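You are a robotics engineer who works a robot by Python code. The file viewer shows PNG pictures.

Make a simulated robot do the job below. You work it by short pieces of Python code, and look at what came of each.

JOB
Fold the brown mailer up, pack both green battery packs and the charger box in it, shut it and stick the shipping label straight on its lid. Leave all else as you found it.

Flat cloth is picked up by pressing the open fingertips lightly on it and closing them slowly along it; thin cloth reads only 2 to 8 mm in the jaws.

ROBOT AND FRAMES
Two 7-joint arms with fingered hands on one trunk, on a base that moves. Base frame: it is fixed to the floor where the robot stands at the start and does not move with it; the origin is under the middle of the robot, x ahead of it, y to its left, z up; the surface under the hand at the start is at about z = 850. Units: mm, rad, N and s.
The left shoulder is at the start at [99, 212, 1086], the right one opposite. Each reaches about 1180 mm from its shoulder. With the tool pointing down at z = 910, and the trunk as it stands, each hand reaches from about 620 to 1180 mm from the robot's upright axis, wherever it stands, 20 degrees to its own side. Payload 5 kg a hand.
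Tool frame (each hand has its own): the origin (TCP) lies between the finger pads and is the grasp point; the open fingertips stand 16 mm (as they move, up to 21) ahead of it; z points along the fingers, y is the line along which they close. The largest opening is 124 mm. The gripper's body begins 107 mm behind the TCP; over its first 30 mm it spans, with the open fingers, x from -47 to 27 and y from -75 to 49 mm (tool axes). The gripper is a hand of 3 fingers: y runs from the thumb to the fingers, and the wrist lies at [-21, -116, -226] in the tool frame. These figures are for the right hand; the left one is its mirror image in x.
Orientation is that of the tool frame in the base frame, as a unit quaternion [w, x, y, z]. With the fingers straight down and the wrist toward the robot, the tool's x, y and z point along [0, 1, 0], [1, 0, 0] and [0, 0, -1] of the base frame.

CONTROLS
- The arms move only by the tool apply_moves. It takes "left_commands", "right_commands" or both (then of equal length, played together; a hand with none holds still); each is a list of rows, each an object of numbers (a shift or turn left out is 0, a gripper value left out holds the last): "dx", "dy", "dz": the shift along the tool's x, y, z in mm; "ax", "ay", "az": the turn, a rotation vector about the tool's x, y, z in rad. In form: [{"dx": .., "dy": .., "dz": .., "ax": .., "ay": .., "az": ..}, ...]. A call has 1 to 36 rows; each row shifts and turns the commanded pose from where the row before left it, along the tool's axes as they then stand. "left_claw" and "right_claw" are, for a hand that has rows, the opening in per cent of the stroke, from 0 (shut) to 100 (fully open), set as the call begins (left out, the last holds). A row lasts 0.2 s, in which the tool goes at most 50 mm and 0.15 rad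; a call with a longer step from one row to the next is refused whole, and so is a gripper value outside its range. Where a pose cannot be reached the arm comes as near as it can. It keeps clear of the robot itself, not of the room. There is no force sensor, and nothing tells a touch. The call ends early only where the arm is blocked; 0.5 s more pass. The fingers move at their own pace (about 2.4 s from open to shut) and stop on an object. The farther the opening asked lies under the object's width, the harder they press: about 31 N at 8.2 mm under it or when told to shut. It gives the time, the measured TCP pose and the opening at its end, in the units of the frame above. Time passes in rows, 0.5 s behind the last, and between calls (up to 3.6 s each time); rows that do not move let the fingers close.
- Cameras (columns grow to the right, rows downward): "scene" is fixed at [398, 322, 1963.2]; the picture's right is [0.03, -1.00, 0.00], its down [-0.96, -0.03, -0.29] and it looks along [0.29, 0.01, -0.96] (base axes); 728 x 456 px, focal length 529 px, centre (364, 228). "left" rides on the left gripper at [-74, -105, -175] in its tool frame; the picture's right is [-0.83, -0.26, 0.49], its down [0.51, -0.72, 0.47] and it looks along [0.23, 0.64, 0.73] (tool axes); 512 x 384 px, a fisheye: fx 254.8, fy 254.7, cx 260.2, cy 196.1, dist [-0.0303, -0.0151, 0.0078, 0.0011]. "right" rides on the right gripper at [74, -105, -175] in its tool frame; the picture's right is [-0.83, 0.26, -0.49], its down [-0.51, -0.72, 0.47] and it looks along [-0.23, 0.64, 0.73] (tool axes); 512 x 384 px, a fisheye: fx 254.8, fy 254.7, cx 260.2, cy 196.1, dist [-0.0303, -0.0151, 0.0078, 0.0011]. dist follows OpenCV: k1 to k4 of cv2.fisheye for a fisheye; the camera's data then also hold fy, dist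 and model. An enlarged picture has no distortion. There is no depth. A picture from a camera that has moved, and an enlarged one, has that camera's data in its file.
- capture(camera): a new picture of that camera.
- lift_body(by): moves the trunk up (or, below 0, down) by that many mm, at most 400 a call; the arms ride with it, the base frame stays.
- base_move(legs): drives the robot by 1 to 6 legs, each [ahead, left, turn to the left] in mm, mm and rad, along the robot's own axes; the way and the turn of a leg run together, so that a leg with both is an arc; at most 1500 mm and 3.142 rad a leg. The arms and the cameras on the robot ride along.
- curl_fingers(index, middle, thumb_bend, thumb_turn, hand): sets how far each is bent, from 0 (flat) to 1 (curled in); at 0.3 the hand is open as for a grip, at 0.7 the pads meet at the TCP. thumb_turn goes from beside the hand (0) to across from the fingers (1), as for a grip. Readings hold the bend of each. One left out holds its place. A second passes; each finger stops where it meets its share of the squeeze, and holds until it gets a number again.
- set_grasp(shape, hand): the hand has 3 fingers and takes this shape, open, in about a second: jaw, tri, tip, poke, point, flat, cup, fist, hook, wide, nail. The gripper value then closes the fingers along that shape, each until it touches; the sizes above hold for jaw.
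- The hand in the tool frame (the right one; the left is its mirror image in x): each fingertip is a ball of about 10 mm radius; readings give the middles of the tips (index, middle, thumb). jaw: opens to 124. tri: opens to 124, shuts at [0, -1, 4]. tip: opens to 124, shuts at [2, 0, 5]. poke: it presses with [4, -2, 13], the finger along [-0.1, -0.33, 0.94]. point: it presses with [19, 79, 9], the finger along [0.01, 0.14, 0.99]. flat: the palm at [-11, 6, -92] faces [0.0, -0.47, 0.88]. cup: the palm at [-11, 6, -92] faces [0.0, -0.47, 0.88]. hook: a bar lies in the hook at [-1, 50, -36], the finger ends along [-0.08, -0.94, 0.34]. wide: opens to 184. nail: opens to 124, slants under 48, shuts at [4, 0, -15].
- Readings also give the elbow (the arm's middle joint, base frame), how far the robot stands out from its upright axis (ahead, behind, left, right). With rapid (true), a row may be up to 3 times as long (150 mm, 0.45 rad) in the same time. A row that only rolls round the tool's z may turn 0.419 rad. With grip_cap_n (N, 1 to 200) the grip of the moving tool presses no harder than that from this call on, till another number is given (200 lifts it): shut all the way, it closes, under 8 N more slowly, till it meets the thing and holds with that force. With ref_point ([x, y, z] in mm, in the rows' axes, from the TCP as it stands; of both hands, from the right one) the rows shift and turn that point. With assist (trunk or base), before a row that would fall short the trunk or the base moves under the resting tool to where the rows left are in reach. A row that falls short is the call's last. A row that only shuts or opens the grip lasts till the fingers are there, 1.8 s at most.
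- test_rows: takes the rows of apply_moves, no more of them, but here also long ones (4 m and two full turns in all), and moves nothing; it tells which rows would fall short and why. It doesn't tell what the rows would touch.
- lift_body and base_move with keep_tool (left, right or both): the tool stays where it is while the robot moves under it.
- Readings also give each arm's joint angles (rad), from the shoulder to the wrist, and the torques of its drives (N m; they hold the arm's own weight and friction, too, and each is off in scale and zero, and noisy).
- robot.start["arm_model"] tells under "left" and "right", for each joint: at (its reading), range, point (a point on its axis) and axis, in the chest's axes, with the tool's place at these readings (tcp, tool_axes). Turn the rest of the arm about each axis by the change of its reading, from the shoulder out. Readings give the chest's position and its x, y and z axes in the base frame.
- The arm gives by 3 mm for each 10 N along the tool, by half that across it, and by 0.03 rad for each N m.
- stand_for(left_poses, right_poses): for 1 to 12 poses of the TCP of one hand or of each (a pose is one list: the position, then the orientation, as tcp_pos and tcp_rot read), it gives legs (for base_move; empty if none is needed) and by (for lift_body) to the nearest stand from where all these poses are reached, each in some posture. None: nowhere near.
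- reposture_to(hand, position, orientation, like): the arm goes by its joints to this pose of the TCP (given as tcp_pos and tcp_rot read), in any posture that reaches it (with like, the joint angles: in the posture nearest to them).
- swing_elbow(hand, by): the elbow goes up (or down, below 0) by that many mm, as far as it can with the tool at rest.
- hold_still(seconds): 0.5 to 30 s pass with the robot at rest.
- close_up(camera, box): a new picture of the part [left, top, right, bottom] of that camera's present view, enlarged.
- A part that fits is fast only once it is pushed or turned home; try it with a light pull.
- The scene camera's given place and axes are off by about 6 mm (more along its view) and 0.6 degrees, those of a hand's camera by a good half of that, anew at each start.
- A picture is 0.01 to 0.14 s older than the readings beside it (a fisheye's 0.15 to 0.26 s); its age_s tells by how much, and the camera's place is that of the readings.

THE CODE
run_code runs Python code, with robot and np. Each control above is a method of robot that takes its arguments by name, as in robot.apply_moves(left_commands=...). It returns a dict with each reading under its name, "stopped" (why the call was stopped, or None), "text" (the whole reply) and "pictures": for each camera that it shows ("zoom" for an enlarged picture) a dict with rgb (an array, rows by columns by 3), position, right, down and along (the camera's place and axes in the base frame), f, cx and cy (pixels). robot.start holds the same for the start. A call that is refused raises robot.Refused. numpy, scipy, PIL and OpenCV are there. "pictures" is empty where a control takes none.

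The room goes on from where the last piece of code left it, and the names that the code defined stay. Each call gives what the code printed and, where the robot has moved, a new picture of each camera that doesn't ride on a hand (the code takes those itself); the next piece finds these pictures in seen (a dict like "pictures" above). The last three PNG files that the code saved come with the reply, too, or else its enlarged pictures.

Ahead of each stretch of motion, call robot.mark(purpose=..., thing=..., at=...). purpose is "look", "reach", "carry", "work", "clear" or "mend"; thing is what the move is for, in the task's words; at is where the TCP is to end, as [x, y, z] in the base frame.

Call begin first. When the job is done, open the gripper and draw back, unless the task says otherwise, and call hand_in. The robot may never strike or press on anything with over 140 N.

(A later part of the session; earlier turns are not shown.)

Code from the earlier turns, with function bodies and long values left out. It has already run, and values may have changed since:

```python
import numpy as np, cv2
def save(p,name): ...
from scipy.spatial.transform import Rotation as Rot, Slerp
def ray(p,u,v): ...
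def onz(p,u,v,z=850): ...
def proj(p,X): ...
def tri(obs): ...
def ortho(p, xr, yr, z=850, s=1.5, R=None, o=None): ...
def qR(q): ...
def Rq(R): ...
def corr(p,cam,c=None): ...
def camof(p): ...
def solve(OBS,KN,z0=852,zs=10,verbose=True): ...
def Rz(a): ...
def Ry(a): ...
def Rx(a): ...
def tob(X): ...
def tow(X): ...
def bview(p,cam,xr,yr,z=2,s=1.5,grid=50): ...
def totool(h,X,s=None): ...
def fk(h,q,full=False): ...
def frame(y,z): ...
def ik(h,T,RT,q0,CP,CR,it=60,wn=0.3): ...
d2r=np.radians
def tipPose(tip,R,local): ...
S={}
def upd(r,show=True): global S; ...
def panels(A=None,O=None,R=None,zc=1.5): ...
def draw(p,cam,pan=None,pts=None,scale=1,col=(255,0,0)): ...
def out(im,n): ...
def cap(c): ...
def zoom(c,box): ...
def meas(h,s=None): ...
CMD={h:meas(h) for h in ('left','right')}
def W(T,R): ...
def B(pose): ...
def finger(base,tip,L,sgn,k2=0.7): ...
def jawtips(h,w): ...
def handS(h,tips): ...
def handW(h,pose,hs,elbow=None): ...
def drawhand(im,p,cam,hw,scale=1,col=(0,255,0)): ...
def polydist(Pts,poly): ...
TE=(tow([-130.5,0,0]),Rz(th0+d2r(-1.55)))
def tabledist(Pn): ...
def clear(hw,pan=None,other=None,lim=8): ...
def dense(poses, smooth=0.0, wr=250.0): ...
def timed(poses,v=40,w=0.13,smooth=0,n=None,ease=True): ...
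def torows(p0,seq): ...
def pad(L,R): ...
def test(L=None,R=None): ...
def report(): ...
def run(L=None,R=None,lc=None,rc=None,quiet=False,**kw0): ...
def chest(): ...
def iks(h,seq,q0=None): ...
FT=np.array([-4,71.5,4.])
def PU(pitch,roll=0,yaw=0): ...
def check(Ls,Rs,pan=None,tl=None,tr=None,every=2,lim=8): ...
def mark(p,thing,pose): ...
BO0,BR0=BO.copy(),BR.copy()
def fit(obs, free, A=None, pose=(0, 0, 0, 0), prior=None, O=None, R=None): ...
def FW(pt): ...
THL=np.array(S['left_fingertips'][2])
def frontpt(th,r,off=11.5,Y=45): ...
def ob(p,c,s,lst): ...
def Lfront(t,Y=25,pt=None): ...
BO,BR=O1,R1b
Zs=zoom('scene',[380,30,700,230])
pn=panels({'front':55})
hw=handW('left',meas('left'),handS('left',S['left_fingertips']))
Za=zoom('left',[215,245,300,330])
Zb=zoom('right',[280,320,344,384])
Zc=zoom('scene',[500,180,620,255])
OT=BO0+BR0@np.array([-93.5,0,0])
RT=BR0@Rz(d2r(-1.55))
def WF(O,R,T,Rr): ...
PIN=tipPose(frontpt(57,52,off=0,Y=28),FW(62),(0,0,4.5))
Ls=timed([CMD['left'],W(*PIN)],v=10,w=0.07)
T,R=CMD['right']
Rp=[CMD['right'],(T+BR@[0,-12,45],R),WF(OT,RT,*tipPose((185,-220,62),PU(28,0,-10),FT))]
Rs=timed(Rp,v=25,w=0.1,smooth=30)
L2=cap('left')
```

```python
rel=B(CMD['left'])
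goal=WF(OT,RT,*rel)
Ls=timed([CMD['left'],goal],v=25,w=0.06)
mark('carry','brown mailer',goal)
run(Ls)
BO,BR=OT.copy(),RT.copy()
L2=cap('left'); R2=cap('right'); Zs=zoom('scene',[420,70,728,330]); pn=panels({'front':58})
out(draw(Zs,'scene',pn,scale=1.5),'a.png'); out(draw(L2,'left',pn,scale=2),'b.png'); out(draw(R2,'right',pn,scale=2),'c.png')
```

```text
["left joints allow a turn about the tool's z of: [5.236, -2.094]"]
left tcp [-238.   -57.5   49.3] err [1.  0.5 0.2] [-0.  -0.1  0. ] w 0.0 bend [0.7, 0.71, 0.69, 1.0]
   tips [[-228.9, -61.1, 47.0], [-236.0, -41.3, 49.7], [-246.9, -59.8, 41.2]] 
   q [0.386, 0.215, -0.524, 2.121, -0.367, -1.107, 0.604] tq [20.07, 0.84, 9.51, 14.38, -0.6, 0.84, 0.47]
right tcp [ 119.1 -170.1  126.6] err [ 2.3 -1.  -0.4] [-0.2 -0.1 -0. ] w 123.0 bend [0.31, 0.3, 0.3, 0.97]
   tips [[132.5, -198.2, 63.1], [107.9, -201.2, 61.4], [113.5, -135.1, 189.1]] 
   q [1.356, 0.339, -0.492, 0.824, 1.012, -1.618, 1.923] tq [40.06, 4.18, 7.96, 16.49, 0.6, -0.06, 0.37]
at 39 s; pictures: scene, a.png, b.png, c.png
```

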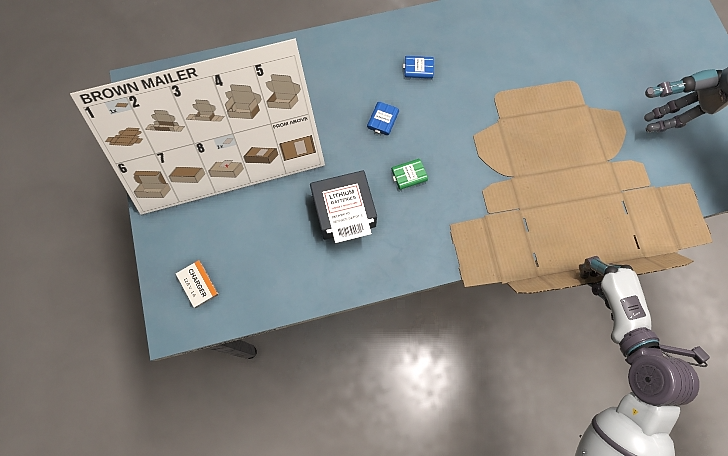

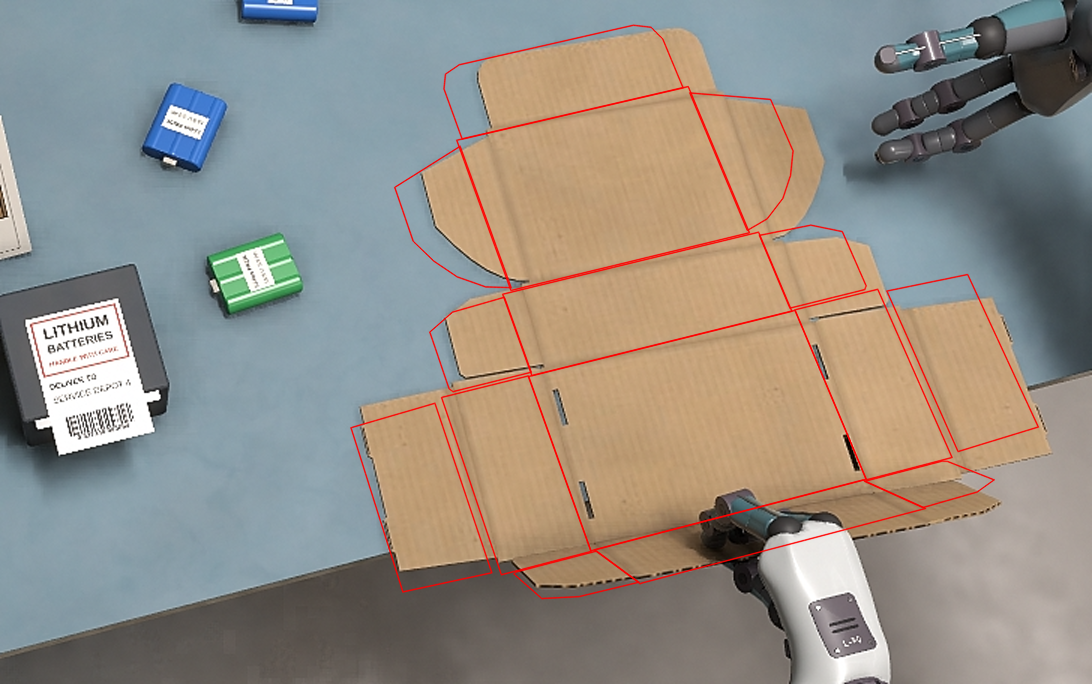

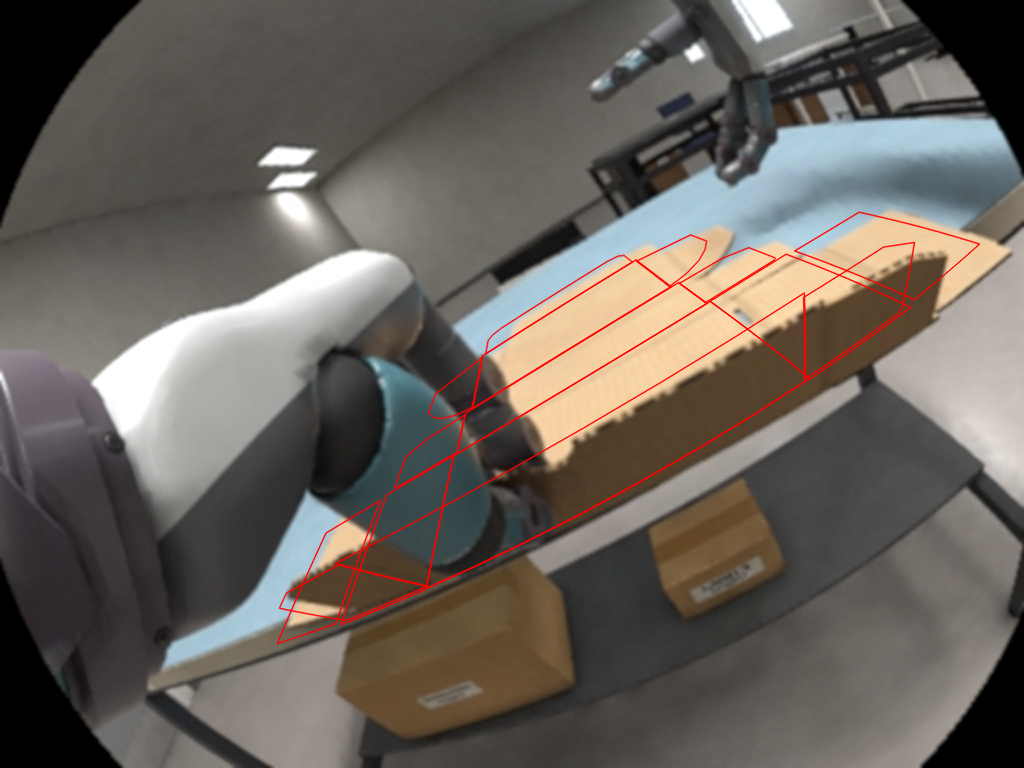

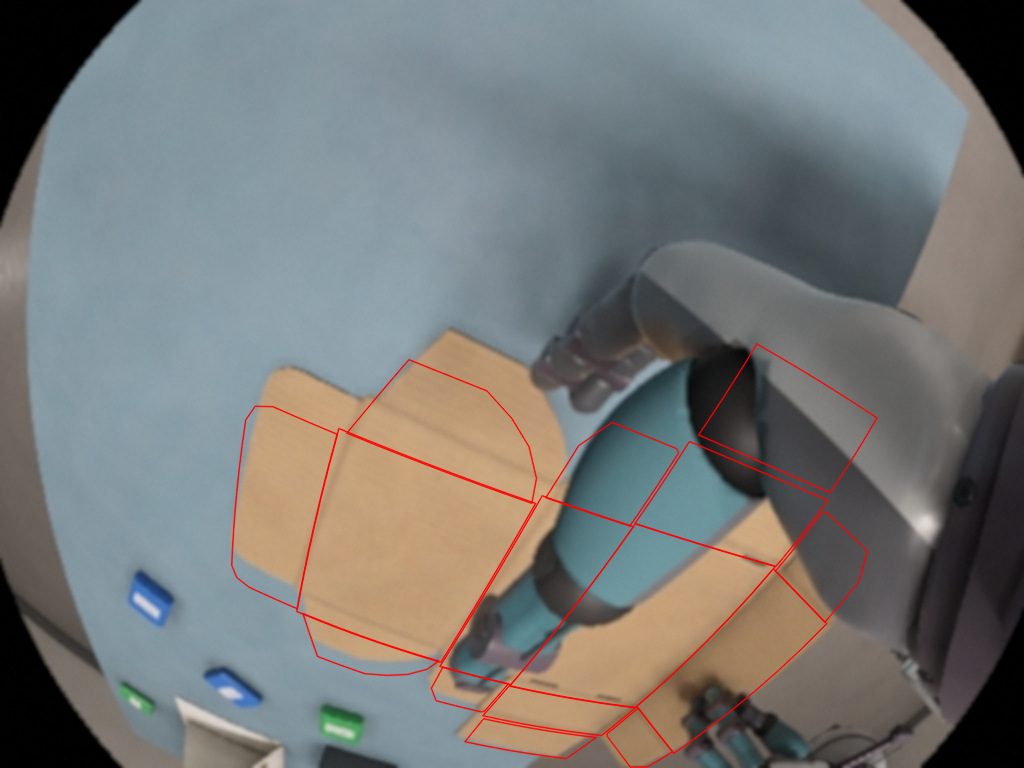

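```python
obs=ob(Zs,'scene',1.5,[('iL',2,360,407),('iL',3,399,570),('wL',5,422,172),('wR',5,805,108),('iR',3,1052,454),('iR',2,992,298),('eFL',3,537,586),('eFR',3,1000,503)])
A,O1,R1b=fit(obs,['x','y','yaw','front'],{'front':58},pose=(0,0,-4,0))
print('edge',tob(TE[0]), tob(TE[0]+TE[1]@[0,200,0]))
def about(pose,pt,Rm): return (pt+Rm@(pose[0]-pt),Rm@pose[1])
E=np.array([-37.,0,0]); rel=B(CMD['left'])
Lp=[CMD['left']]+[W(*about(rel,E,Ry(d2r(-b)))) for b in (5,10,15,20)]
Ls=timed(Lp,v=10,w=0.06)
check(Ls,None,None,every=3); 
mark('work','brown mailer',Ls[-1])
run(Ls)
L2=cap('left'); R2=cap('right'); Zs=zoom('scene',[420,70,728,330])
Ot=tow(E+Ry(d2r(-20))@(-E)); Rt=BR@Ry(d2r(-20))
pn=panels({'front':55,'back':-20},Ot,Rt)
out(draw(Zs,'scene',pn,scale=1.5),'a.png'); out(draw(L2,'left',pn,scale=2),'b.png'); out(draw(R2,'right',pn,scale=2),'c.png')
```

```text
{'x': -4.2, 'y': -7.1, 'yaw': -4.3, 'front': 57.1} res [1.4 0.6 0.5 1.8 0.1 0.6 0.6 1.1]
edge [-36.99  -1.     0.  ] [-36.99 199.     0.  ]
0 L 0/0.39  | R 0/0.40 
3 L 0/0.42  | R 0/0.43 
6 L 0/0.47  | R 0/0.46 
7 L 0/0.48  | R 0/0.47 
["left joints allow a turn about the tool's z of: [5.411, -0.175]"]
left tcp [-120.2   26.7   21.9] err [-0.3 -1.3 -0.1] [-0.2 -0.2 -0.4] w 0.0 bend [0.7, 0.71, 0.69, 1.0]
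   tips [[-112.9, 22.4, 22.3], [-113.7, 41.4, 24.6], [-126.1, 27.4, 11.2]] 
   q [0.192, 0.209, -0.515, 2.035, -0.908, -0.639, 0.99] tq [12.66, 0.1, 7.64, 15.2, -0.41, 0.37, 0.51]
right tcp [ 195.7 -192.7  126.7] err [ 1.6 -1.6 -0.3] [-0.2 -0.1 -0. ] w 123.0 bend [0.31, 0.3, 0.3, 0.97]
   tips [[199.4, -223.7, 63.2], [175.1, -218.6, 61.5], [201.6, -157.8, 189.2]] 
   q [1.356, 0.339, -0.492, 0.824, 1.012, -1.618, 1.923] tq [40.09, 4.42, 8.17, 16.97, 0.61, -0.21, 0.37]
at 41 s; pictures: scene, a.png, b.png, c.png
```

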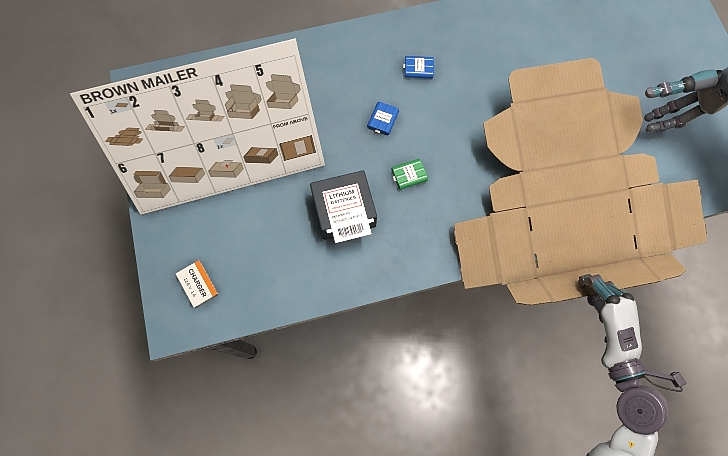

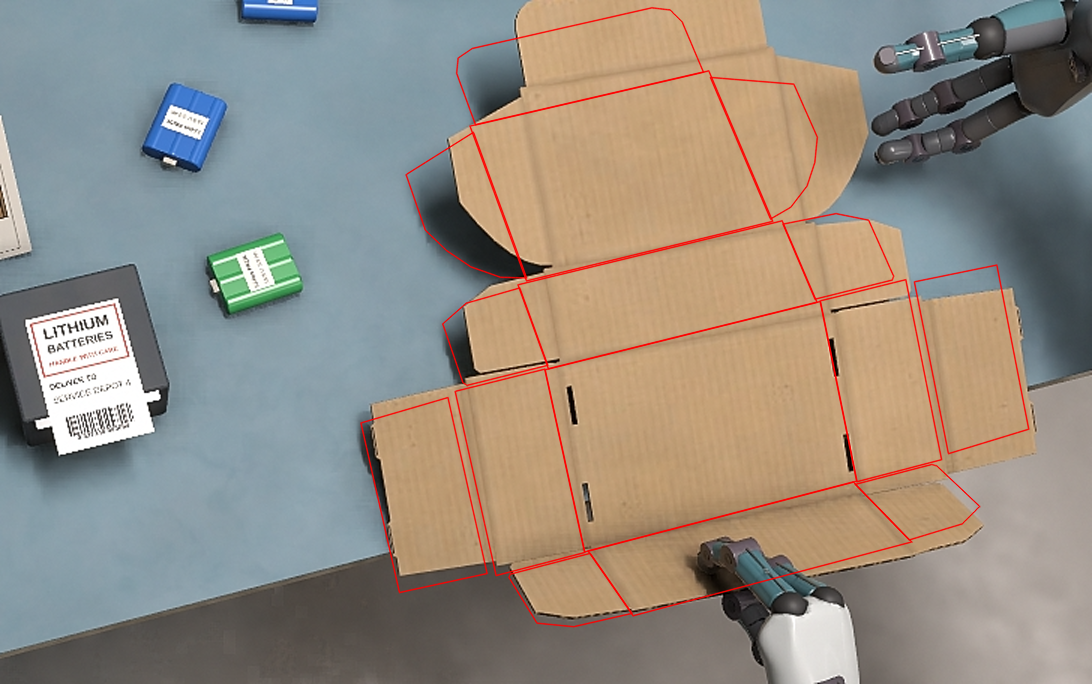

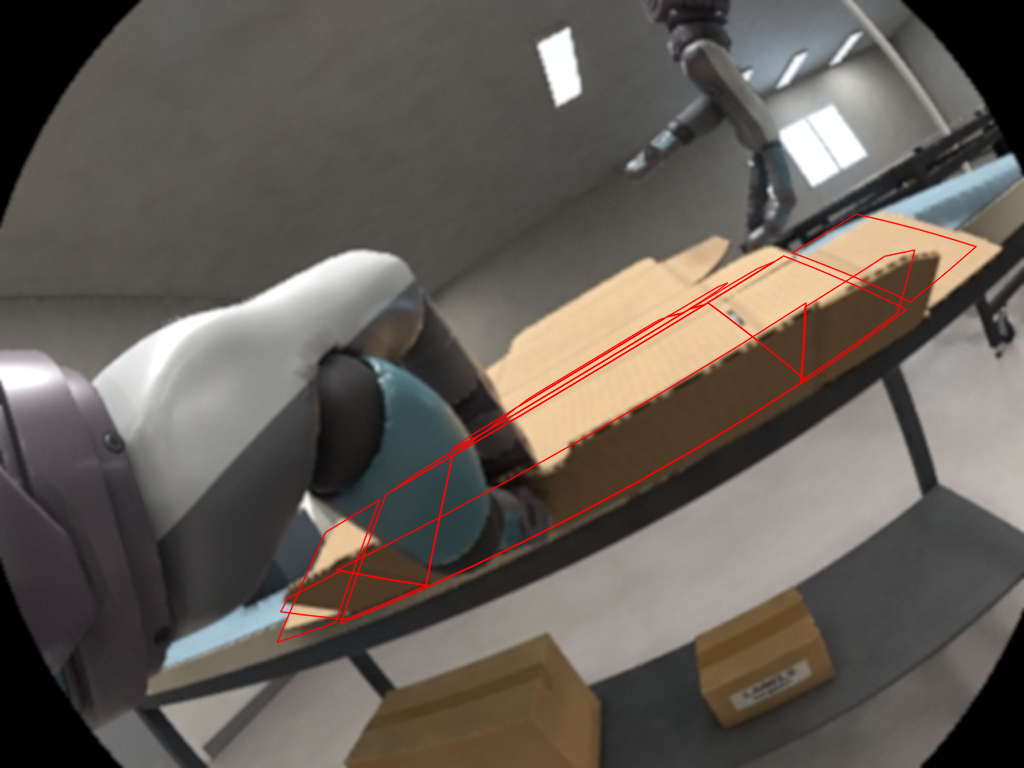

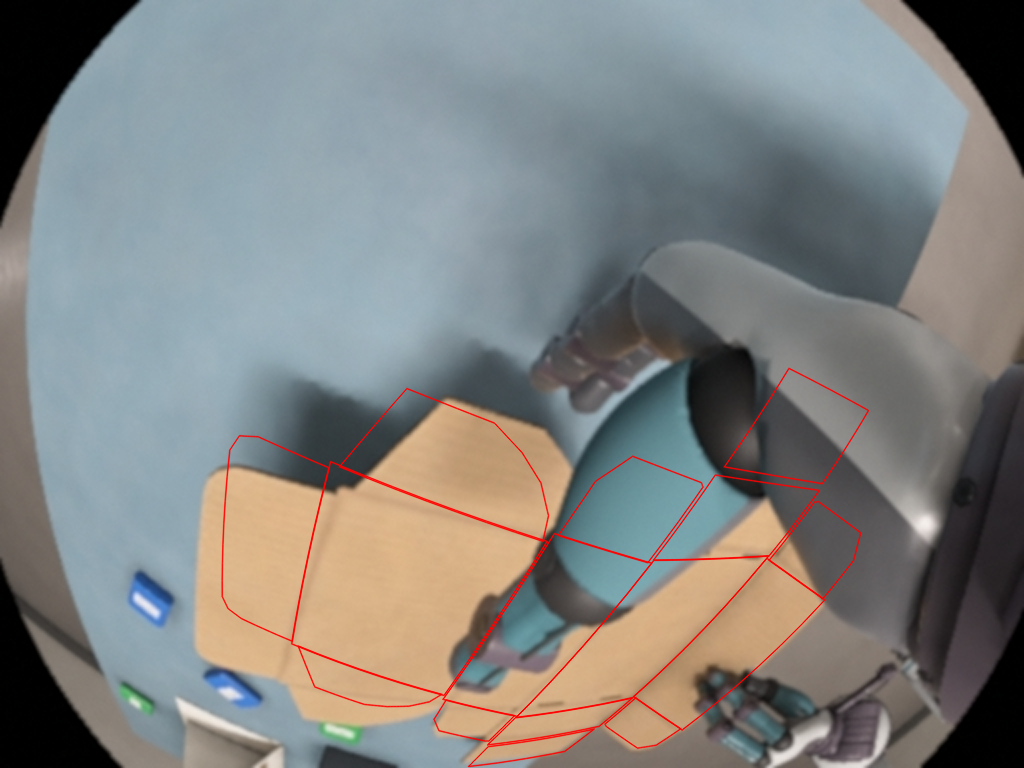

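```python
def T3(*a):
    X,e=tri([(corr(p,c),u/s,v/s) for p,c,s,u,v in a]); print(tob(X).round(1),np.round(e,1)); return tob(X)
w5=T3((Zs,'scene',1.5,857,71),(R2,'right',2,447,398),(L2,'left',2,727,238))
w4=T3((Zs,'scene',1.5,867,132),(R2,'right',2,544,428))
lf=T3((Zs,'scene',1.5,773,47),(R2,'right',2,336,488))
ir=T3((Zs,'scene',1.5,1035,452),(L2,'left',2,1003,246))
obs=ob(Zs,'scene',1.5,[('iL',2,371,404),('iL',3,400,574),('wL',5,448,139),('wR',5,857,71),('wR',4,867,132),('iR',3,1035,452),('iR',2,1013,289),('eFL',3,535,613),('eFR',3,982,525)])
obs+=ob(R2,'right',2,[('wR',5,447,398),('wR',4,544,428),('lid',3,336,488)])+ob(L2,'left',2,[('wR',5,727,238),('iR',3,1003,246),('eFR',3,938,254)])
A,O1,R1b=fit(obs,['x','y','yaw','pitch','front','back','lid'],{'front':55},pose=(0,0,-4,0),O=Ot,R=Rt)
pn=panels(A,O1,R1b); print(tob(pn['wR']).round(0), tob(pn['eBR']).round(0))
```

```text
[ 243.  -207.2   83.3] [2.2 4.7 6.2]
[ 193.1 -199.8   71.1] [0.7 0.7]
[ 278.4 -137.4   94.7] [0.8 0.8]
[ -90.3 -283.1  -16.1] [2.4 2.4]
{'x': -3.8, 'y': -8.0, 'yaw': -3.7, 'pitch': 1.2, 'front': 52.9, 'back': -3.7, 'lid': -0.3} res [ 2.   0.2  0.9  1.6  1.3  1.8  1.7  1.   1.8  0.5  0.6  2.4 10.9  3.1  0.6]
[[ 137. -127.   56.]
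 [ 141. -148.   57.]
 [ 155. -170.   61.]
 [ 172. -186.   65.]
 [ 193. -199.   70.]
 [ 244. -203.   84.]
 [ 271. -136.   92.]] [[  62. -130.   36.]
 [  58. -200.   34.]
 [  61. -202.   35.]
 [ 111. -206.   49.]
 [ 125. -182.   52.]
 [ 130. -135.   54.]]
at 41 s; pictures: none, as the robot has not moved
```

```python
Rp=[CMD['right'],W(*tipPose((186,-212,30),PU(12,0,-5),FT)),W(*tipPose((185,-170,22),PU(11,0,-4),FT))]
Rs=timed(Rp,v=15,w=0.08,smooth=20)
check(None,Rs,pn,every=2); test(None,Rs)
mark('reach','brown mailer lid',Rs[-1])
run(None,Rs)
Lp=[CMD['left']]+[W(*about(rel,E,Ry(d2r(-b)))) for b in (15,10,6)]
Ls=timed(Lp,v=10,w=0.06)
mark('work','brown mailer',Ls[-1])
run(Ls)
L2=cap('left'); R2=cap('right'); Zs=zoom('scene',[420,50,728,310])
out(draw(Zs,'scene',None,scale=1.5),'a.png'); out(draw(L2,'left',None,scale=2),'b.png'); out(draw(R2,'right',None,scale=2),'c.png')
```

```text
0 L 0/0.48 index-front:-2 index_tip-front:-3 middle-front:-0 middle_tip-front:-3 thumb-front:-1 thumb_tip-front:-3 | R 0/0.41 
2 L 0/0.48 index-front:-2 index_tip-front:-3 middle-front:-0 middle_tip-front:-3 thumb-front:-1 thumb_tip-front:-3 | R 0/0.46 
4 L 0/0.48 index-front:-2 index_tip-front:-3 middle-front:-0 middle_tip-front:-3 thumb-front:-1 thumb_tip-front:-3 | R 0/0.49 
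6 L 0/0.48 index-front:-2 index_tip-front:-3 middle-front:-0 middle_tip-front:-3 thumb-front:-1 thumb_tip-front:-3 | R 0/0.51 
7 L 0/0.48 index-front:-2 index_tip-front:-3 middle-front:-0 middle_tip-front:-3 thumb-front:-1 thumb_tip-front:-3 | R 0/0.51 
every row is in reach
right fingertips at the last pose, as now bent (base frame): [[979.0, -260.0, 873.0], [955.0, -265.0, 872.0], [965.0, -237.0, 1012.0]]
["right joints allow a turn about the tool's z of: [0.175, -2.094]"]
left tcp [-120.1   26.9   22.1] err [-0.1 -1.1  0.1] [-0.1 -0.1 -0.2] w 0.0 bend [0.71, 0.71, 0.69, 1.0]
   tips [[-113.4, 20.2, 22.2], [-111.6, 42.6, 25.0], [-125.9, 27.1, 10.5]] 
   q [0.192, 0.208, -0.515, 2.033, -0.908, -0.641, 0.988] tq [13.37, -0.22, 6.32, 15.03, -0.1, 0.79, 0.58]
right tcp [ 190.4 -160.9   91. ] err [ 0.7 -0.3 -1.9] [-0.3 -0.1 -0.3] w 123.0 bend [0.31, 0.3, 0.3, 0.97]
   tips [[198.7, -171.7, 21.5], [174.1, -168.9, 18.7], [191.2, -145.2, 161.1]] 
   q [1.33, 0.279, -0.36, 0.62, 1.176, -1.543, 1.646] tq [40.24, 4.99, 5.85, 17.81, 1.12, -0.47, 0.26]
["left joints allow a turn about the tool's z of: [5.411, -2.269]"]
left tcp [-111.4   25.9   40.4] err [ 0.8 -2.1 -1.1] [-0.1  0.1  0.2] w 0.0 bend [0.7, 0.7, 0.69, 1.0]
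   tips [[-104.5, 15.4, 38.5], [-102.6, 41.6, 41.2], [-119.5, 24.4, 31.3]] 
   q [0.339, 0.248, -0.557, 2.112, -0.497, -0.988, 0.717] tq [19.13, -0.06, 8.75, 15.55, -0.56, 1.31, 0.63]
right tcp [ 190.7 -161.3   90.5] err [ 1.  -0.7 -2.4] [-0.3 -0.1 -0.3] w 123.0 bend [0.3, 0.3, 0.3, 0.97]
   tips [[199.3, -172.8, 20.3], [174.4, -169.3, 18.2], [191.5, -145.6, 160.6]] 
   q [1.33, 0.279, -0.36, 0.618, 1.176, -1.543, 1.646] tq [40.81, 4.26, 5.68, 18.5, 1.18, -0.47, 0.29]
at 45 s; pictures: scene, a.png, b.png, c.png
```

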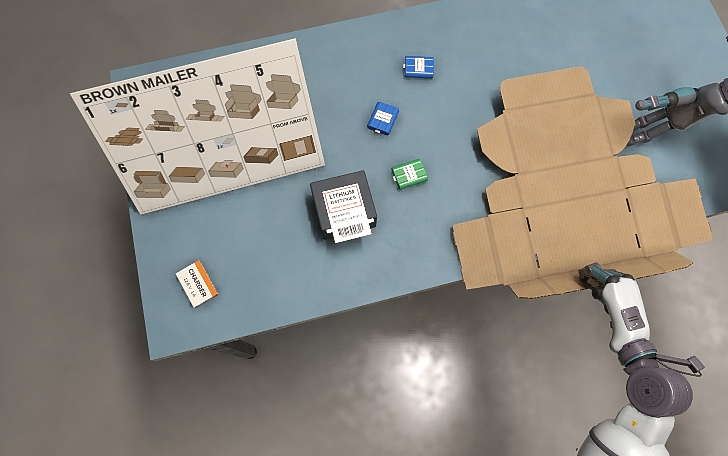

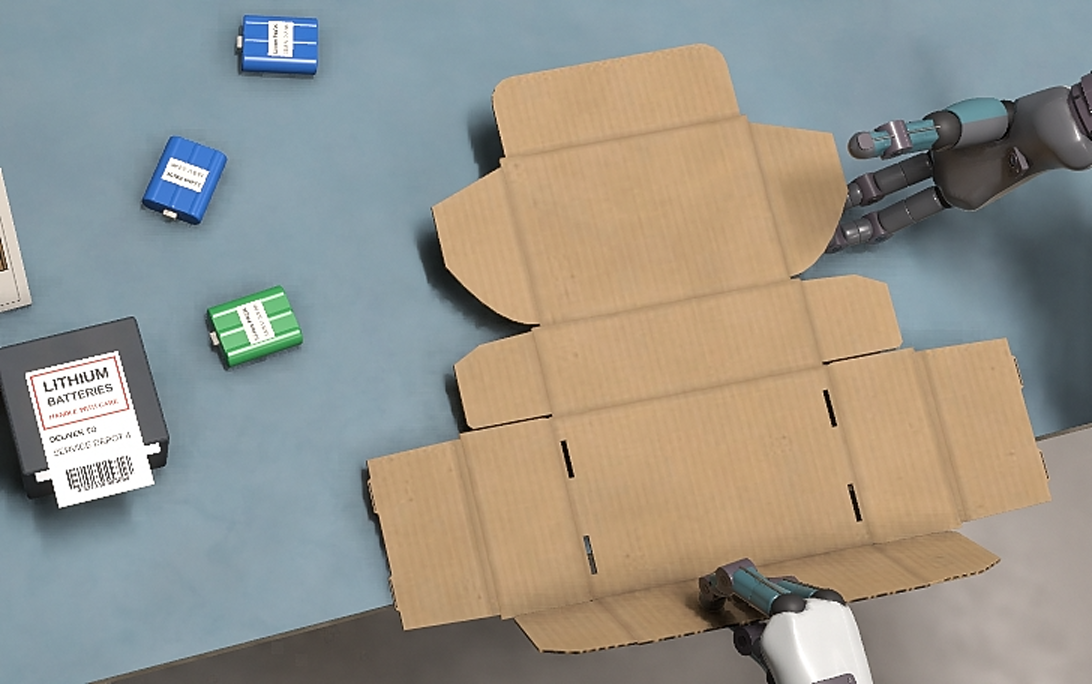

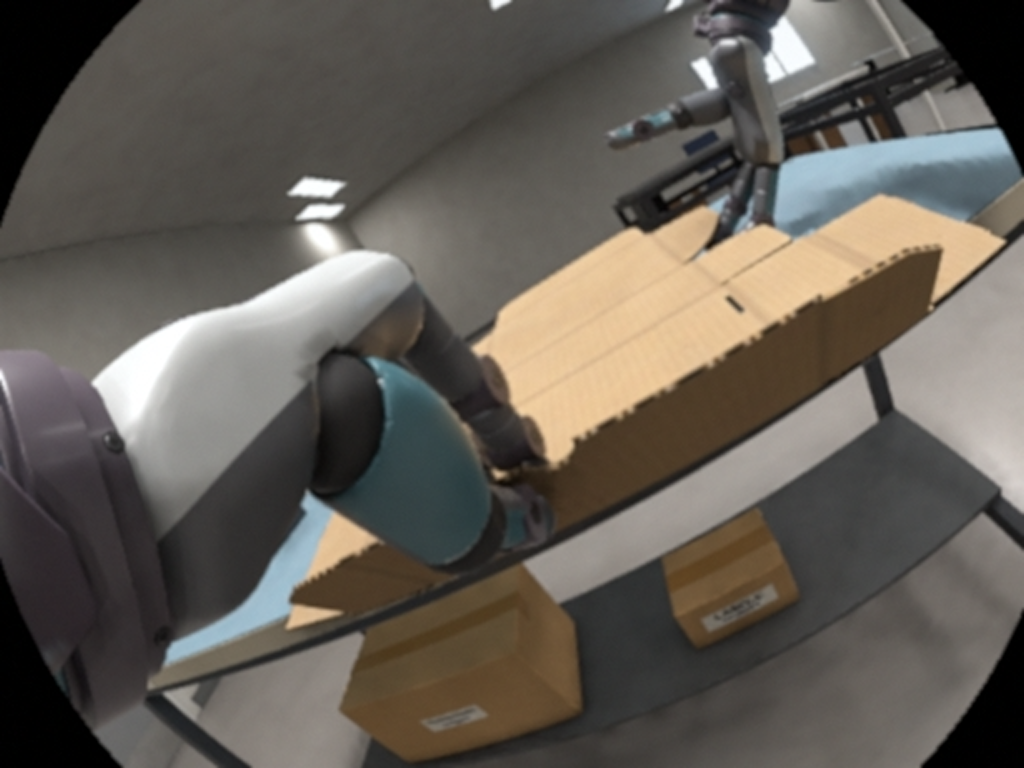

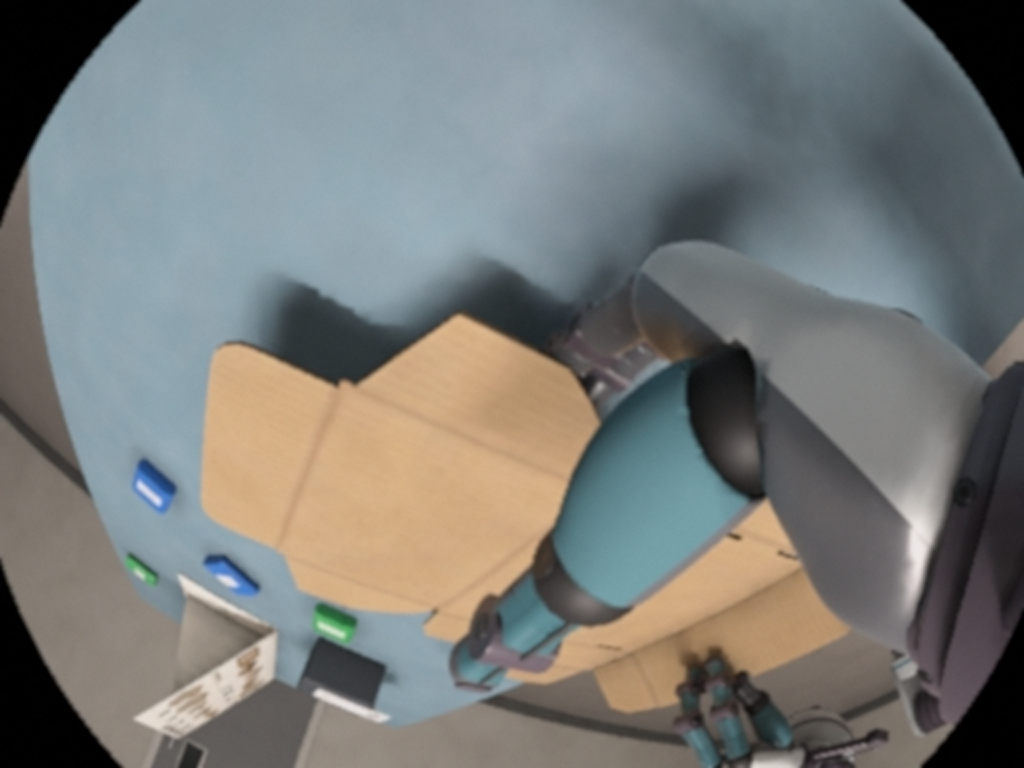

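```python
Rs=timed([CMD['right'],W(*tipPose((185,-160,31),PU(-2,0,-4),FT))],v=10,w=0.06)
T,R=CMD['left']
Ls=[CMD['left']]*3+timed([CMD['left'],(T-R[:,2]*8,R)],n=2)
mark('work','brown mailer lid',Rs[-1])
run(Ls,Rs,lc=20)
Zs2=zoom('scene',[420,50,728,310]); L2=cap('left'); R2=cap('right')
out(draw(Zs2,'scene',None,scale=1.5),'a.png'); out(draw(L2,'left',None,scale=2),'b.png'); out(draw(R2,'right',None,scale=2),'c.png')
```

```text
["left joints allow a turn about the tool's z of: [5.411, -2.269]", "right joints allow a turn about the tool's z of: [0.0, -1.92]"]
left tcp [-117.2   26.7   47. ] err [-0.6 -1.3 -1.1] [-0.1  0.2  0.1] w 24.6 bend [0.62, 0.62, 0.62, 1.0]
   tips [[-96.1, 18.5, 54.7], [-96.6, 43.3, 55.5], [-135.7, 26.8, 31.5]] 
   q [0.342, 0.258, -0.564, 2.131, -0.492, -1.007, 0.721] tq [19.04, 1.17, 9.3, 15.55, -0.62, 1.37, 0.56]
right tcp [ 189.8 -168.   100.1] err [ 1.3 -1.2 -2.2] [-0.2 -0.   0.3] w 123.9 bend [0.3, 0.3, 0.3, 0.97]
   tips [[199.4, -161.7, 29.1], [174.6, -159.6, 27.6], [189.5, -168.5, 171.9]] 
   q [1.356, 0.262, -0.25, 0.447, 1.3, -1.553, 1.484] tq [41.0, 4.23, 3.67, 18.61, 1.3, -0.64, 0.29]
at 47 s; pictures: scene, a.png, b.png, c.png
```

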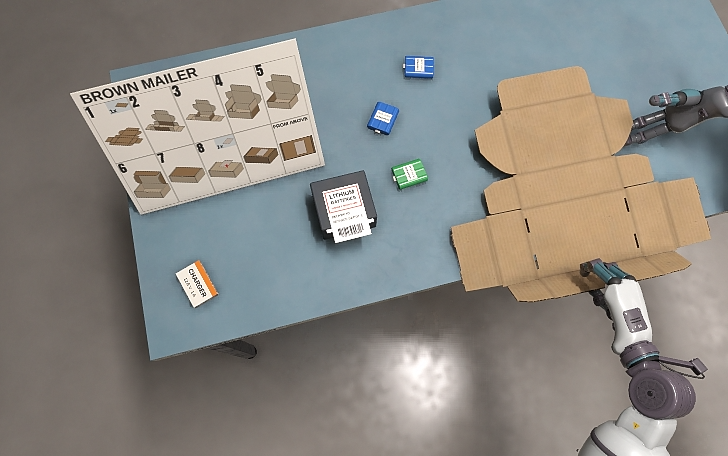

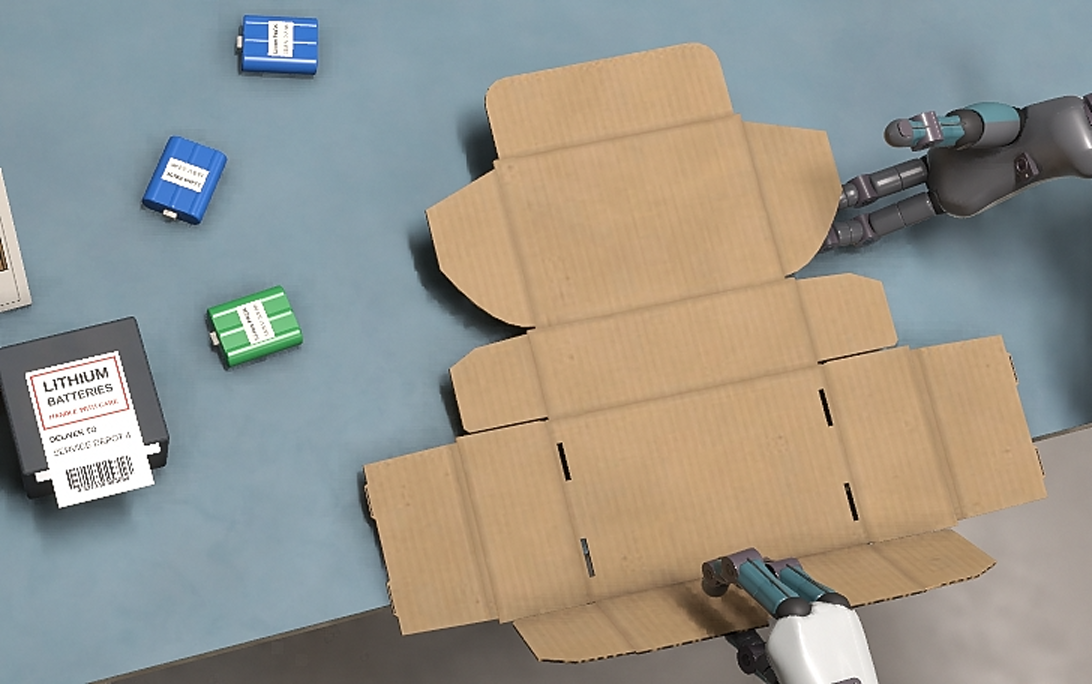

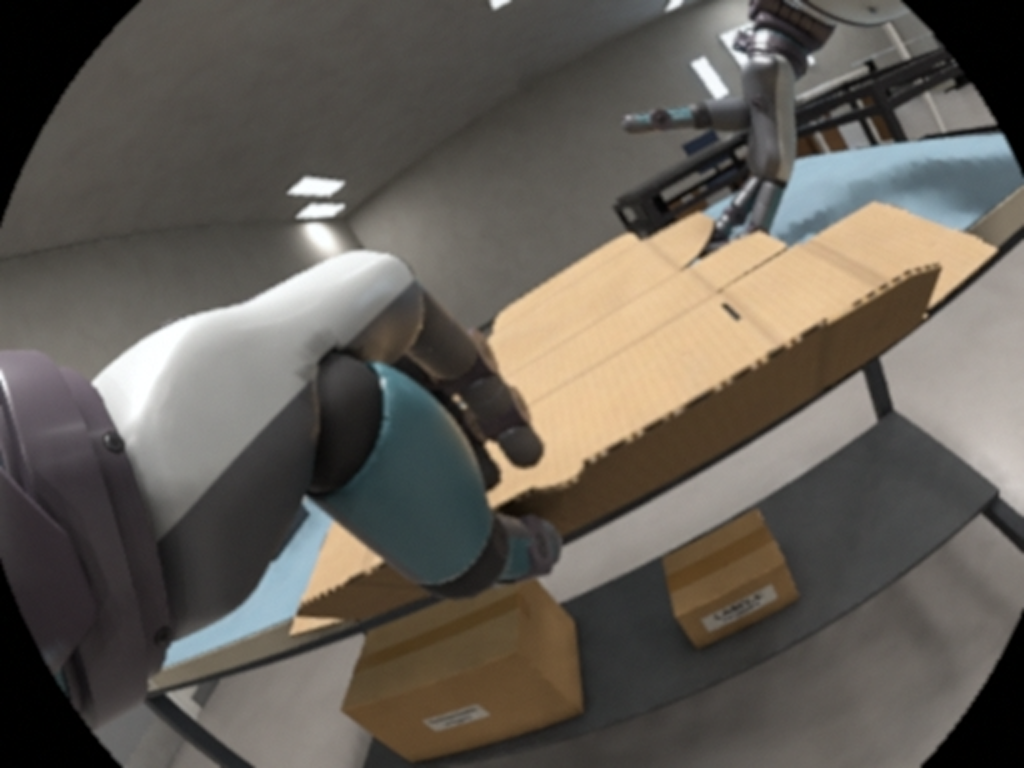

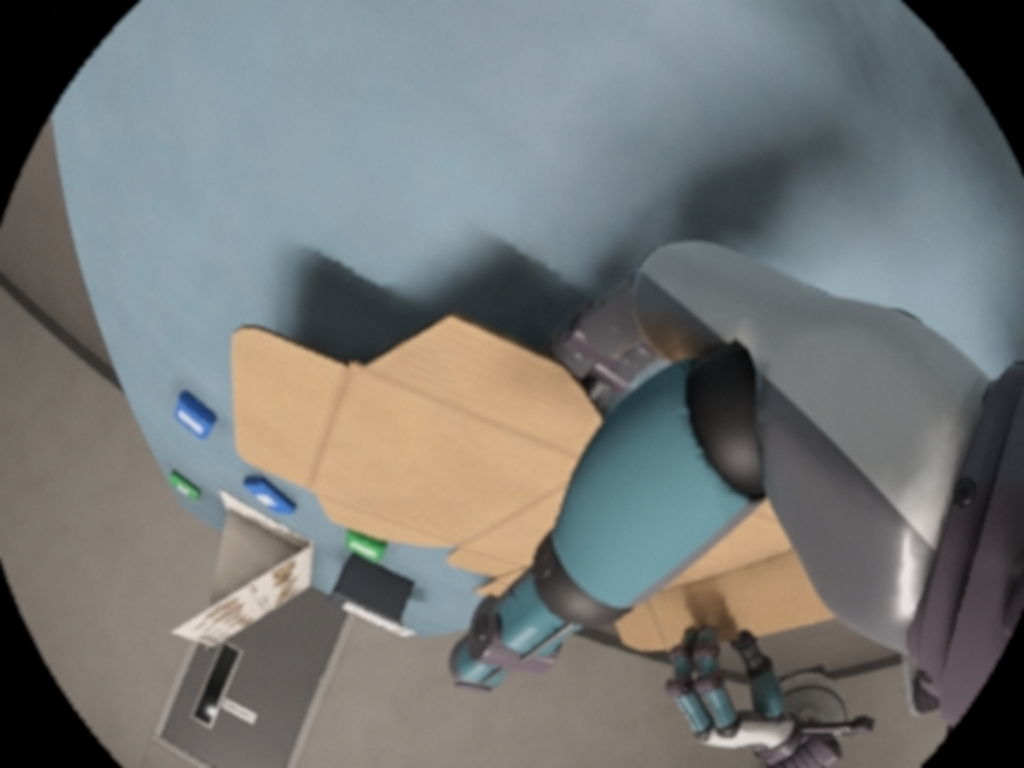

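```python
obs=ob(Zs2,'scene',1.5,[('iL',2,364,465),('iL',3,402,634),('wL',5,426,211),('wR',5,826,131),('iR',3,1047,497),('iR',2,1002,336),('eFL',3,540,659),('eFR',3,996,565)])
obs+=ob(R2,'right',2,[('wR',5,453,316),('lid',3,350,363)])+ob(L2,'left',2,[('iR',2,876,202),('iR',3,997,249),('eFR',3,938,265)])
Ot=tow(E+Ry(d2r(-11))@(-E)); Rt=BR@Ry(d2r(-11))
A,O1,R1b=fit(obs,['x','y','yaw','pitch','front','back','wR'],{'front':55},pose=(-4,-4,-4,0),O=Ot,R=Rt)
pn=panels(A,O1,R1b)
yaw=np.arctan2(R1b[1,0],R1b[0,0]); 
Of=tow([*(Rt.T@(O1-Ot))[:2],0]); Rf=Rz(yaw); print(tob(Of),np.degrees(yaw-np.arctan2(BR[1,0],BR[0,0])))
BO,BR=Of,Rf
report()
RXd=frame([1,0,0],[0,0,-1])
T,R=B(CMD['left'])
HOLD=(np.array([-8,-10,17.5-9]),Rz(d2r(-30))@RXd)
Lp=[CMD['left'],W(T-R[:,2]*25+[0,0,8],R),W([-85,15,100],Rz(d2r(-15))@FW(75)),W([-20,-5,80],HOLD[1]),W([-8,-10,45],HOLD[1]),W([-8,-10,30],HOLD[1])]
Ls=timed(Lp,v=30,w=0.12,smooth=26)
check(Ls,None,pn,every=1)
MT=np.array(S['right_fingertips'][1])
def backpt(ph,rho,Y,off=12):
    t=d2r(ph); return np.array([77+rho*np.cos(t)+off*np.sin(t),Y,1.5+rho*np.sin(t)-off*np.cos(t)])
def Rback(ph):
    return W(*tipPose(backpt(ph,115,np.interp(ph,[20,50],[-140,-114])),PU(np.interp(ph,[20,45],[-2,-8]),0,np.interp(ph,[25,75],[0,10])),MT))
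phs=np.arange(25,111,10)
check([W(*HOLD)],[Rback(p) for p in phs],lambda i:panels({'front':55,'back':phs[i]-3,'lid':9}),every=1,lim=12)
```

```text
{'x': -4.1, 'y': -6.9, 'yaw': -2.4, 'pitch': 2.3, 'front': 55.1, 'back': 1.0, 'wR': 5.3} res [0.8 1.6 2.1 0.6 1.7 4.3 1.9 3.5 0.4 1.3 6.  5.  2.2]
[-4.12 -6.91  0.  ] -2.4245348129134254
left tcp [-114.4   28.8   47. ] err [-0.5 -1.3 -1.1] [-0.1  0.2  0.1] w 24.6 bend [0.62, 0.62, 0.62, 1.0]
   tips [[-92.9, 21.5, 54.7], [-94.5, 46.3, 55.5], [-132.9, 28.1, 31.5]] 
   q [0.342, 0.258, -0.564, 2.131, -0.492, -1.007, 0.721] tq [19.04, 1.17, 9.3, 15.55, -0.62, 1.37, 0.56]
right tcp [ 200.6 -152.7  100.1] err [ 1.3 -1.1 -2.2] [-0.2 -0.   0.3] w 123.9 bend [0.3, 0.3, 0.3, 0.97]
   tips [[209.9, -146.1, 29.1], [185.0, -145.0, 27.6], [200.3, -153.2, 171.9]] 
   q [1.356, 0.262, -0.25, 0.447, 1.3, -1.553, 1.484] tq [41.0, 4.23, 3.67, 18.61, 1.3, -0.64, 0.29]
0 L 0/0.35 thumb-front:3 thumb_tip-front:-0 | R 0/0.41 index-wR:-9 index_tip-wR:1 middle-wR:-1 middle_tip-wR:-2
1 L 0/0.31 thumb_tip-front:7 | R 0/0.41 index-wR:-9 index_tip-wR:1 middle-wR:-1 middle_tip-wR:-2
2 L 0/0.33  | R 0/0.41 index-wR:-9 index_tip-wR:1 middle-wR:-1 middle_tip-wR:-2
3 L 0/0.36  | R 0/0.41 index-wR:-9 index_tip-wR:1 middle-wR:-1 middle_tip-wR:-2
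4 L 0/0.41  | R 0/0.41 index-wR:-9 index_tip-wR:1 middle-wR:-1 middle_tip-wR:-2
5 L 0/0.48  | R 0/0.41 index-wR:-9 index_tip-wR:1 middle-wR:-1 middle_tip-wR:-2
6 L 0/0.58  | R 0/0.41 index-wR:-9 index_tip-wR:1 middle-wR:-1 middle_tip-wR:-2
7 L 0/0.67  | R 0/0.41 index-wR:-9 index_tip-wR:1 middle-wR:-1 middle_tip-wR:-2
8 L 0/0.71  | R 0/0.41 index-wR:-9 index_tip-wR:1 middle-wR:-1 middle_tip-wR:-2
9 L 0/0.76  | R 0/0.41 index-wR:-9 index_tip-wR:1 middle-wR:-1 middle_tip-wR:-2
10 L 0/0.80 index-bottom:7 index_tip-bottom:4 middle-bottom:7 middle_tip-bottom:3 | R 0/0.41 index-wR:-9 index_tip-wR:1 middle-wR:-1 middle_tip-wR:-2
0 L 0/0.73 index-table:-3 index_tip-table:-7 middle-table:-2 middle_tip-table:-6 thumb-table:-0 thumb_tip-table:-4 index-bottom:-6 index_tip-bottom:-10 middle-bottom:-5 middle_tip-bottom:-9 thumb-bottom:-3 thumb_tip-bottom:-7 | R 0/0.28 index-wR:-3 index_tip-wR:12 middle-wR:1 middle_tip-wR:0
1 L 0/0.75 index-table:-3 index_tip-table:-7 middle-table:-2 middle_tip-table:-6 thumb-table:-0 thumb_tip-table:-4 index-bottom:-6 index_tip-bottom:-10 middle-bottom:-5 middle_tip-bottom:-9 thumb-bottom:-3 thumb_tip-bottom:-7 | R 0/0.33 middle_tip-lid:9 index-wR:2 middle-wR:1 middle_tip-wR:0
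2 L 0/0.77 index-table:-3 index_tip-table:-7 middle-table:-2 middle_tip-table:-6 thumb-table:-0 thumb_tip-table:-4 index-bottom:-6 index_tip-bottom:-10 middle-bottom:-5 middle_tip-bottom:-9 thumb-bottom:-3 thumb_tip-bottom:-7 | R 0/0.35 middle-lid:7 middle_tip-lid:3 index-wR:9 middle-wR:1 middle_tip-wR:0
3 L 0/0.79 index-table:-3 index_tip-table:-7 middle-table:-2 middle_tip-table:-6 thumb-table:-0 thumb_tip-table:-4 index-bottom:-6 index_tip-bottom:-10 middle-bottom:-5 middle_tip-bottom:-9 thumb-bottom:-3 thumb_tip-bottom:-7 | R 0/0.32 middle-lid:4 middle_tip-lid:1 middle-wR:1 middle_tip-wR:0
4 L 0/0.80 index-table:-3 index_tip-table:-7 middle-table:-2 middle_tip-table:-6 thumb-table:-0 thumb_tip-table:-4 index-bottom:-6 index_tip-bottom:-10 middle-bottom:-5 middle_tip-bottom:-9 thumb-bottom:-3 thumb_tip-bottom:-7 | R 0/0.29 middle-lid:4 middle_tip-lid:1 middle-wR:1 middle_tip-wR:0
5 L 0/0.81 index-table:-3 index_tip-table:-7 middle-table:-2 middle_tip-table:-6 thumb-table:-0 thumb_tip-table:-4 index-bottom:-6 index_tip-bottom:-10 middle-bottom:-5 middle_tip-bottom:-9 thumb-bottom:-3 thumb_tip-bottom:-7 | R 0/0.27 middle-lid:4 middle_tip-lid:1 middle-wR:1 middle_tip-wR:0
6 L 0/0.82 index-table:-3 index_tip-table:-7 middle-table:-2 middle_tip-table:-6 thumb-table:-0 thumb_tip-table:-4 index-bottom:-6 index_tip-bottom:-10 middle-bottom:-5 middle_tip-bottom:-9 thumb-bottom:-3 thumb_tip-bottom:-7 | R 0/0.29 middle-lid:3 middle_tip-lid:1 middle-wR:1 middle_tip-wR:0
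7 L 0/0.83 index-table:-3 index_tip-table:-7 middle-table:-2 middle_tip-table:-6 thumb-table:-0 thumb_tip-table:-4 index-bottom:-6 index_tip-bottom:-10 middle-bottom:-5 middle_tip-bottom:-9 thumb-bottom:-3 thumb_tip-bottom:-7 middle-lid:7 | R 0/0.31 middle-lid:3 middle_tip-lid:1 middle-wR:-0 middle_tip-wR:0
8 L 0/0.84 index-table:-3 index_tip-table:-7 middle-table:-2 middle_tip-table:-6 thumb-table:-0 thumb_tip-table:-4 index-bottom:-6 index_tip-bottom:-10 middle-bottom:-5 middle_tip-bottom:-9 thumb-bottom:-3 thumb_tip-bottom:-7 middle-back:3 middle-lid:-12 palm-lid:-8 | R 0/0.35 middle-lid:3 middle_tip-lid:1 middle-wR:-2 middle_tip-wR:0
at 47 s; pictures: none, as the robot has not moved
```

```python
def level(R,tips,idx):
    # smallest tilt that puts the chosen tips at one height
    P=np.array(tips,float)[list(idx)]@R.T
    if len(idx)==2:
        d=P[1]-P[0]; h=np.array([d[0],d[1],0]); ax=np.cross(d,h); a=np.arcsin(np.linalg.norm(ax)/np.linalg.norm(d)/np.linalg.norm(h))
        return Rot.from_rotvec(ax/np.linalg.norm(ax)*a).as_matrix()@R
    n=np.cross(P[1]-P[0],P[2]-P[0]); n/=np.linalg.norm(n); n*=np.sign(n[2]); ax=np.cross(n,[0,0,1])
    return Rot.from_rotvec(ax/np.linalg.norm(ax)*np.arcsin(np.linalg.norm(ax))).as_matrix()@R
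tl=np.array(S['left_fingertips'])
for yw in (0,-30,-50,-70,-90):
  for lean in (0,12,24):
    R=level(Rz(d2r(yw))@Rx(d2r(lean))@RXd,tl,(0,2))
    P3=tl@R.T; c=(P3[0]+P3[2])/2; T=np.array([-5,-10,13])-c
    hw=handW('left',W(T,R),handS('left',tl))
    mx=max(p for p in range(80,135,2) if all(min((polydist(hw[0],pl)-hw[1]).min() for k,pl in panels({'back':q-3,'lid':9}).items() if k in('back','lid','flap','wL','wR'))>8 for q in range(80,p+1,2)))
    print(yw,lean,mx,(P3+T).round(0).tolist(),clear(hw,{'f':panels({'front':55})['front']},lim=25).count('-f:'))
```

```text
0 0 94 [[18.0, -14.0, 13.0], [18.0, 11.0, 14.0], [-28.0, -6.0, 13.0]] 0
0 12 96 [[18.0, -14.0, 13.0], [18.0, 10.0, 19.0], [-28.0, -6.0, 13.0]] 0
0 24 98 [[18.0, -13.0, 13.0], [17.0, 9.0, 24.0], [-28.0, -7.0, 13.0]] 0
-30 0 92 [[13.0, -25.0, 13.0], [25.0, -4.0, 14.0], [-23.0, 5.0, 13.0]] 0
-30 12 98 [[13.0, -25.0, 13.0], [25.0, -4.0, 19.0], [-23.0, 5.0, 13.0]] 0
-30 24 104 [[13.0, -24.0, 13.0], [23.0, -4.0, 24.0], [-23.0, 4.0, 13.0]] 0
-50 0 94 [[7.0, -30.0, 13.0], [26.0, -14.0, 14.0], [-17.0, 10.0, 13.0]] 0
-50 12 102 [[7.0, -30.0, 13.0], [25.0, -14.0, 19.0], [-17.0, 10.0, 13.0]] 0
-50 24 110 [[7.0, -30.0, 13.0], [24.0, -14.0, 24.0], [-17.0, 10.0, 13.0]] 0
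-70 0 92 [[-1.0, -33.0, 13.0], [22.0, -25.0, 14.0], [-9.0, 13.0, 13.0]] 0
-70 12 102 [[-1.0, -33.0, 13.0], [22.0, -24.0, 19.0], [-9.0, 13.0, 13.0]] 0
-70 24 112 [[-0.0, -33.0, 13.0], [20.0, -24.0, 24.0], [-10.0, 13.0, 13.0]] 0
-90 0 82 [[-9.0, -33.0, 13.0], [16.0, -33.0, 14.0], [-1.0, 13.0, 13.0]] 0
-90 12 94 [[-9.0, -33.0, 13.0], [15.0, -33.0, 19.0], [-1.0, 13.0, 13.0]] 0
-90 24 106 [[-8.0, -33.0, 13.0], [14.0, -32.0, 24.0], [-2.0, 13.0, 13.0]] 0
at 47 s; pictures: none, as the robot has not moved
```

```python
RH=level(Rz(d2r(-50))@Rx(d2r(22))@RXd,tl,(0,2)); cH=(tl[0]+tl[2])/2
def Lh(x,y,z): return W(*tipPose((x,y,z),RH,cH))
T,R=B(CMD['left'])
Lp=[CMD['left'],W(T-R[:,2]*25+[2,0,10],R),W([-85,15,100],Rz(d2r(-20))@FW(68)),Lh(-15,-8,75),Lh(-3,-10,45),Lh(-3,-10,27)]
Ls=timed(Lp,v=30,w=0.12,smooth=26)+timed([Lh(-3,-10,27),Lh(-3,-10,4)],v=6)
mark('reach','brown mailer bottom',Ls[-1])
run(Ls)
Zs2=zoom('scene',[420,50,728,310]); L2=cap('left'); R2=cap('right'); pn=panels({'front':55,'back':20})
out(draw(Zs2,'scene',pn,scale=1.5),'a.png'); out(draw(L2,'left',pn,scale=2),'b.png'); out(draw(R2,'right',pn,scale=2),'c.png')
```

```text
["left joints allow a turn about the tool's z of: [3.491, -2.967]"]
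left tcp [ 2.9 -8.3 41.1] err [ 3.8  0.5 31.8] [ 1.6 -0.2  4.4] w 31.8 bend [0.52, 0.63, 0.6, 1.0]
   tips [[28.3, -36.7, 38.1], [29.3, -12.1, 44.2], [-6.7, 9.5, 41.3]] 
   q [0.951, 0.401, -0.848, 1.759, 0.394, -1.129, -0.044] tq [-8.89, 5.66, -14.27, -7.02, 8.0, -5.47, -0.03]
right tcp [ 195.2 -155.8   99.7] err [-4.1 -4.2 -2.6] [-1.   0.2 -0.2] w 121.7 bend [0.3, 0.31, 0.3, 0.97]
   tips [[203.1, -151.9, 27.6], [179.1, -149.0, 28.8], [195.3, -155.4, 171.5]] 
   q [1.356, 0.262, -0.253, 0.44, 1.293, -1.552, 1.487] tq [43.52, -2.35, 4.56, 22.06, 2.74, -0.53, 0.19]
at 52 s; pictures: scene, a.png, b.png, c.png
```

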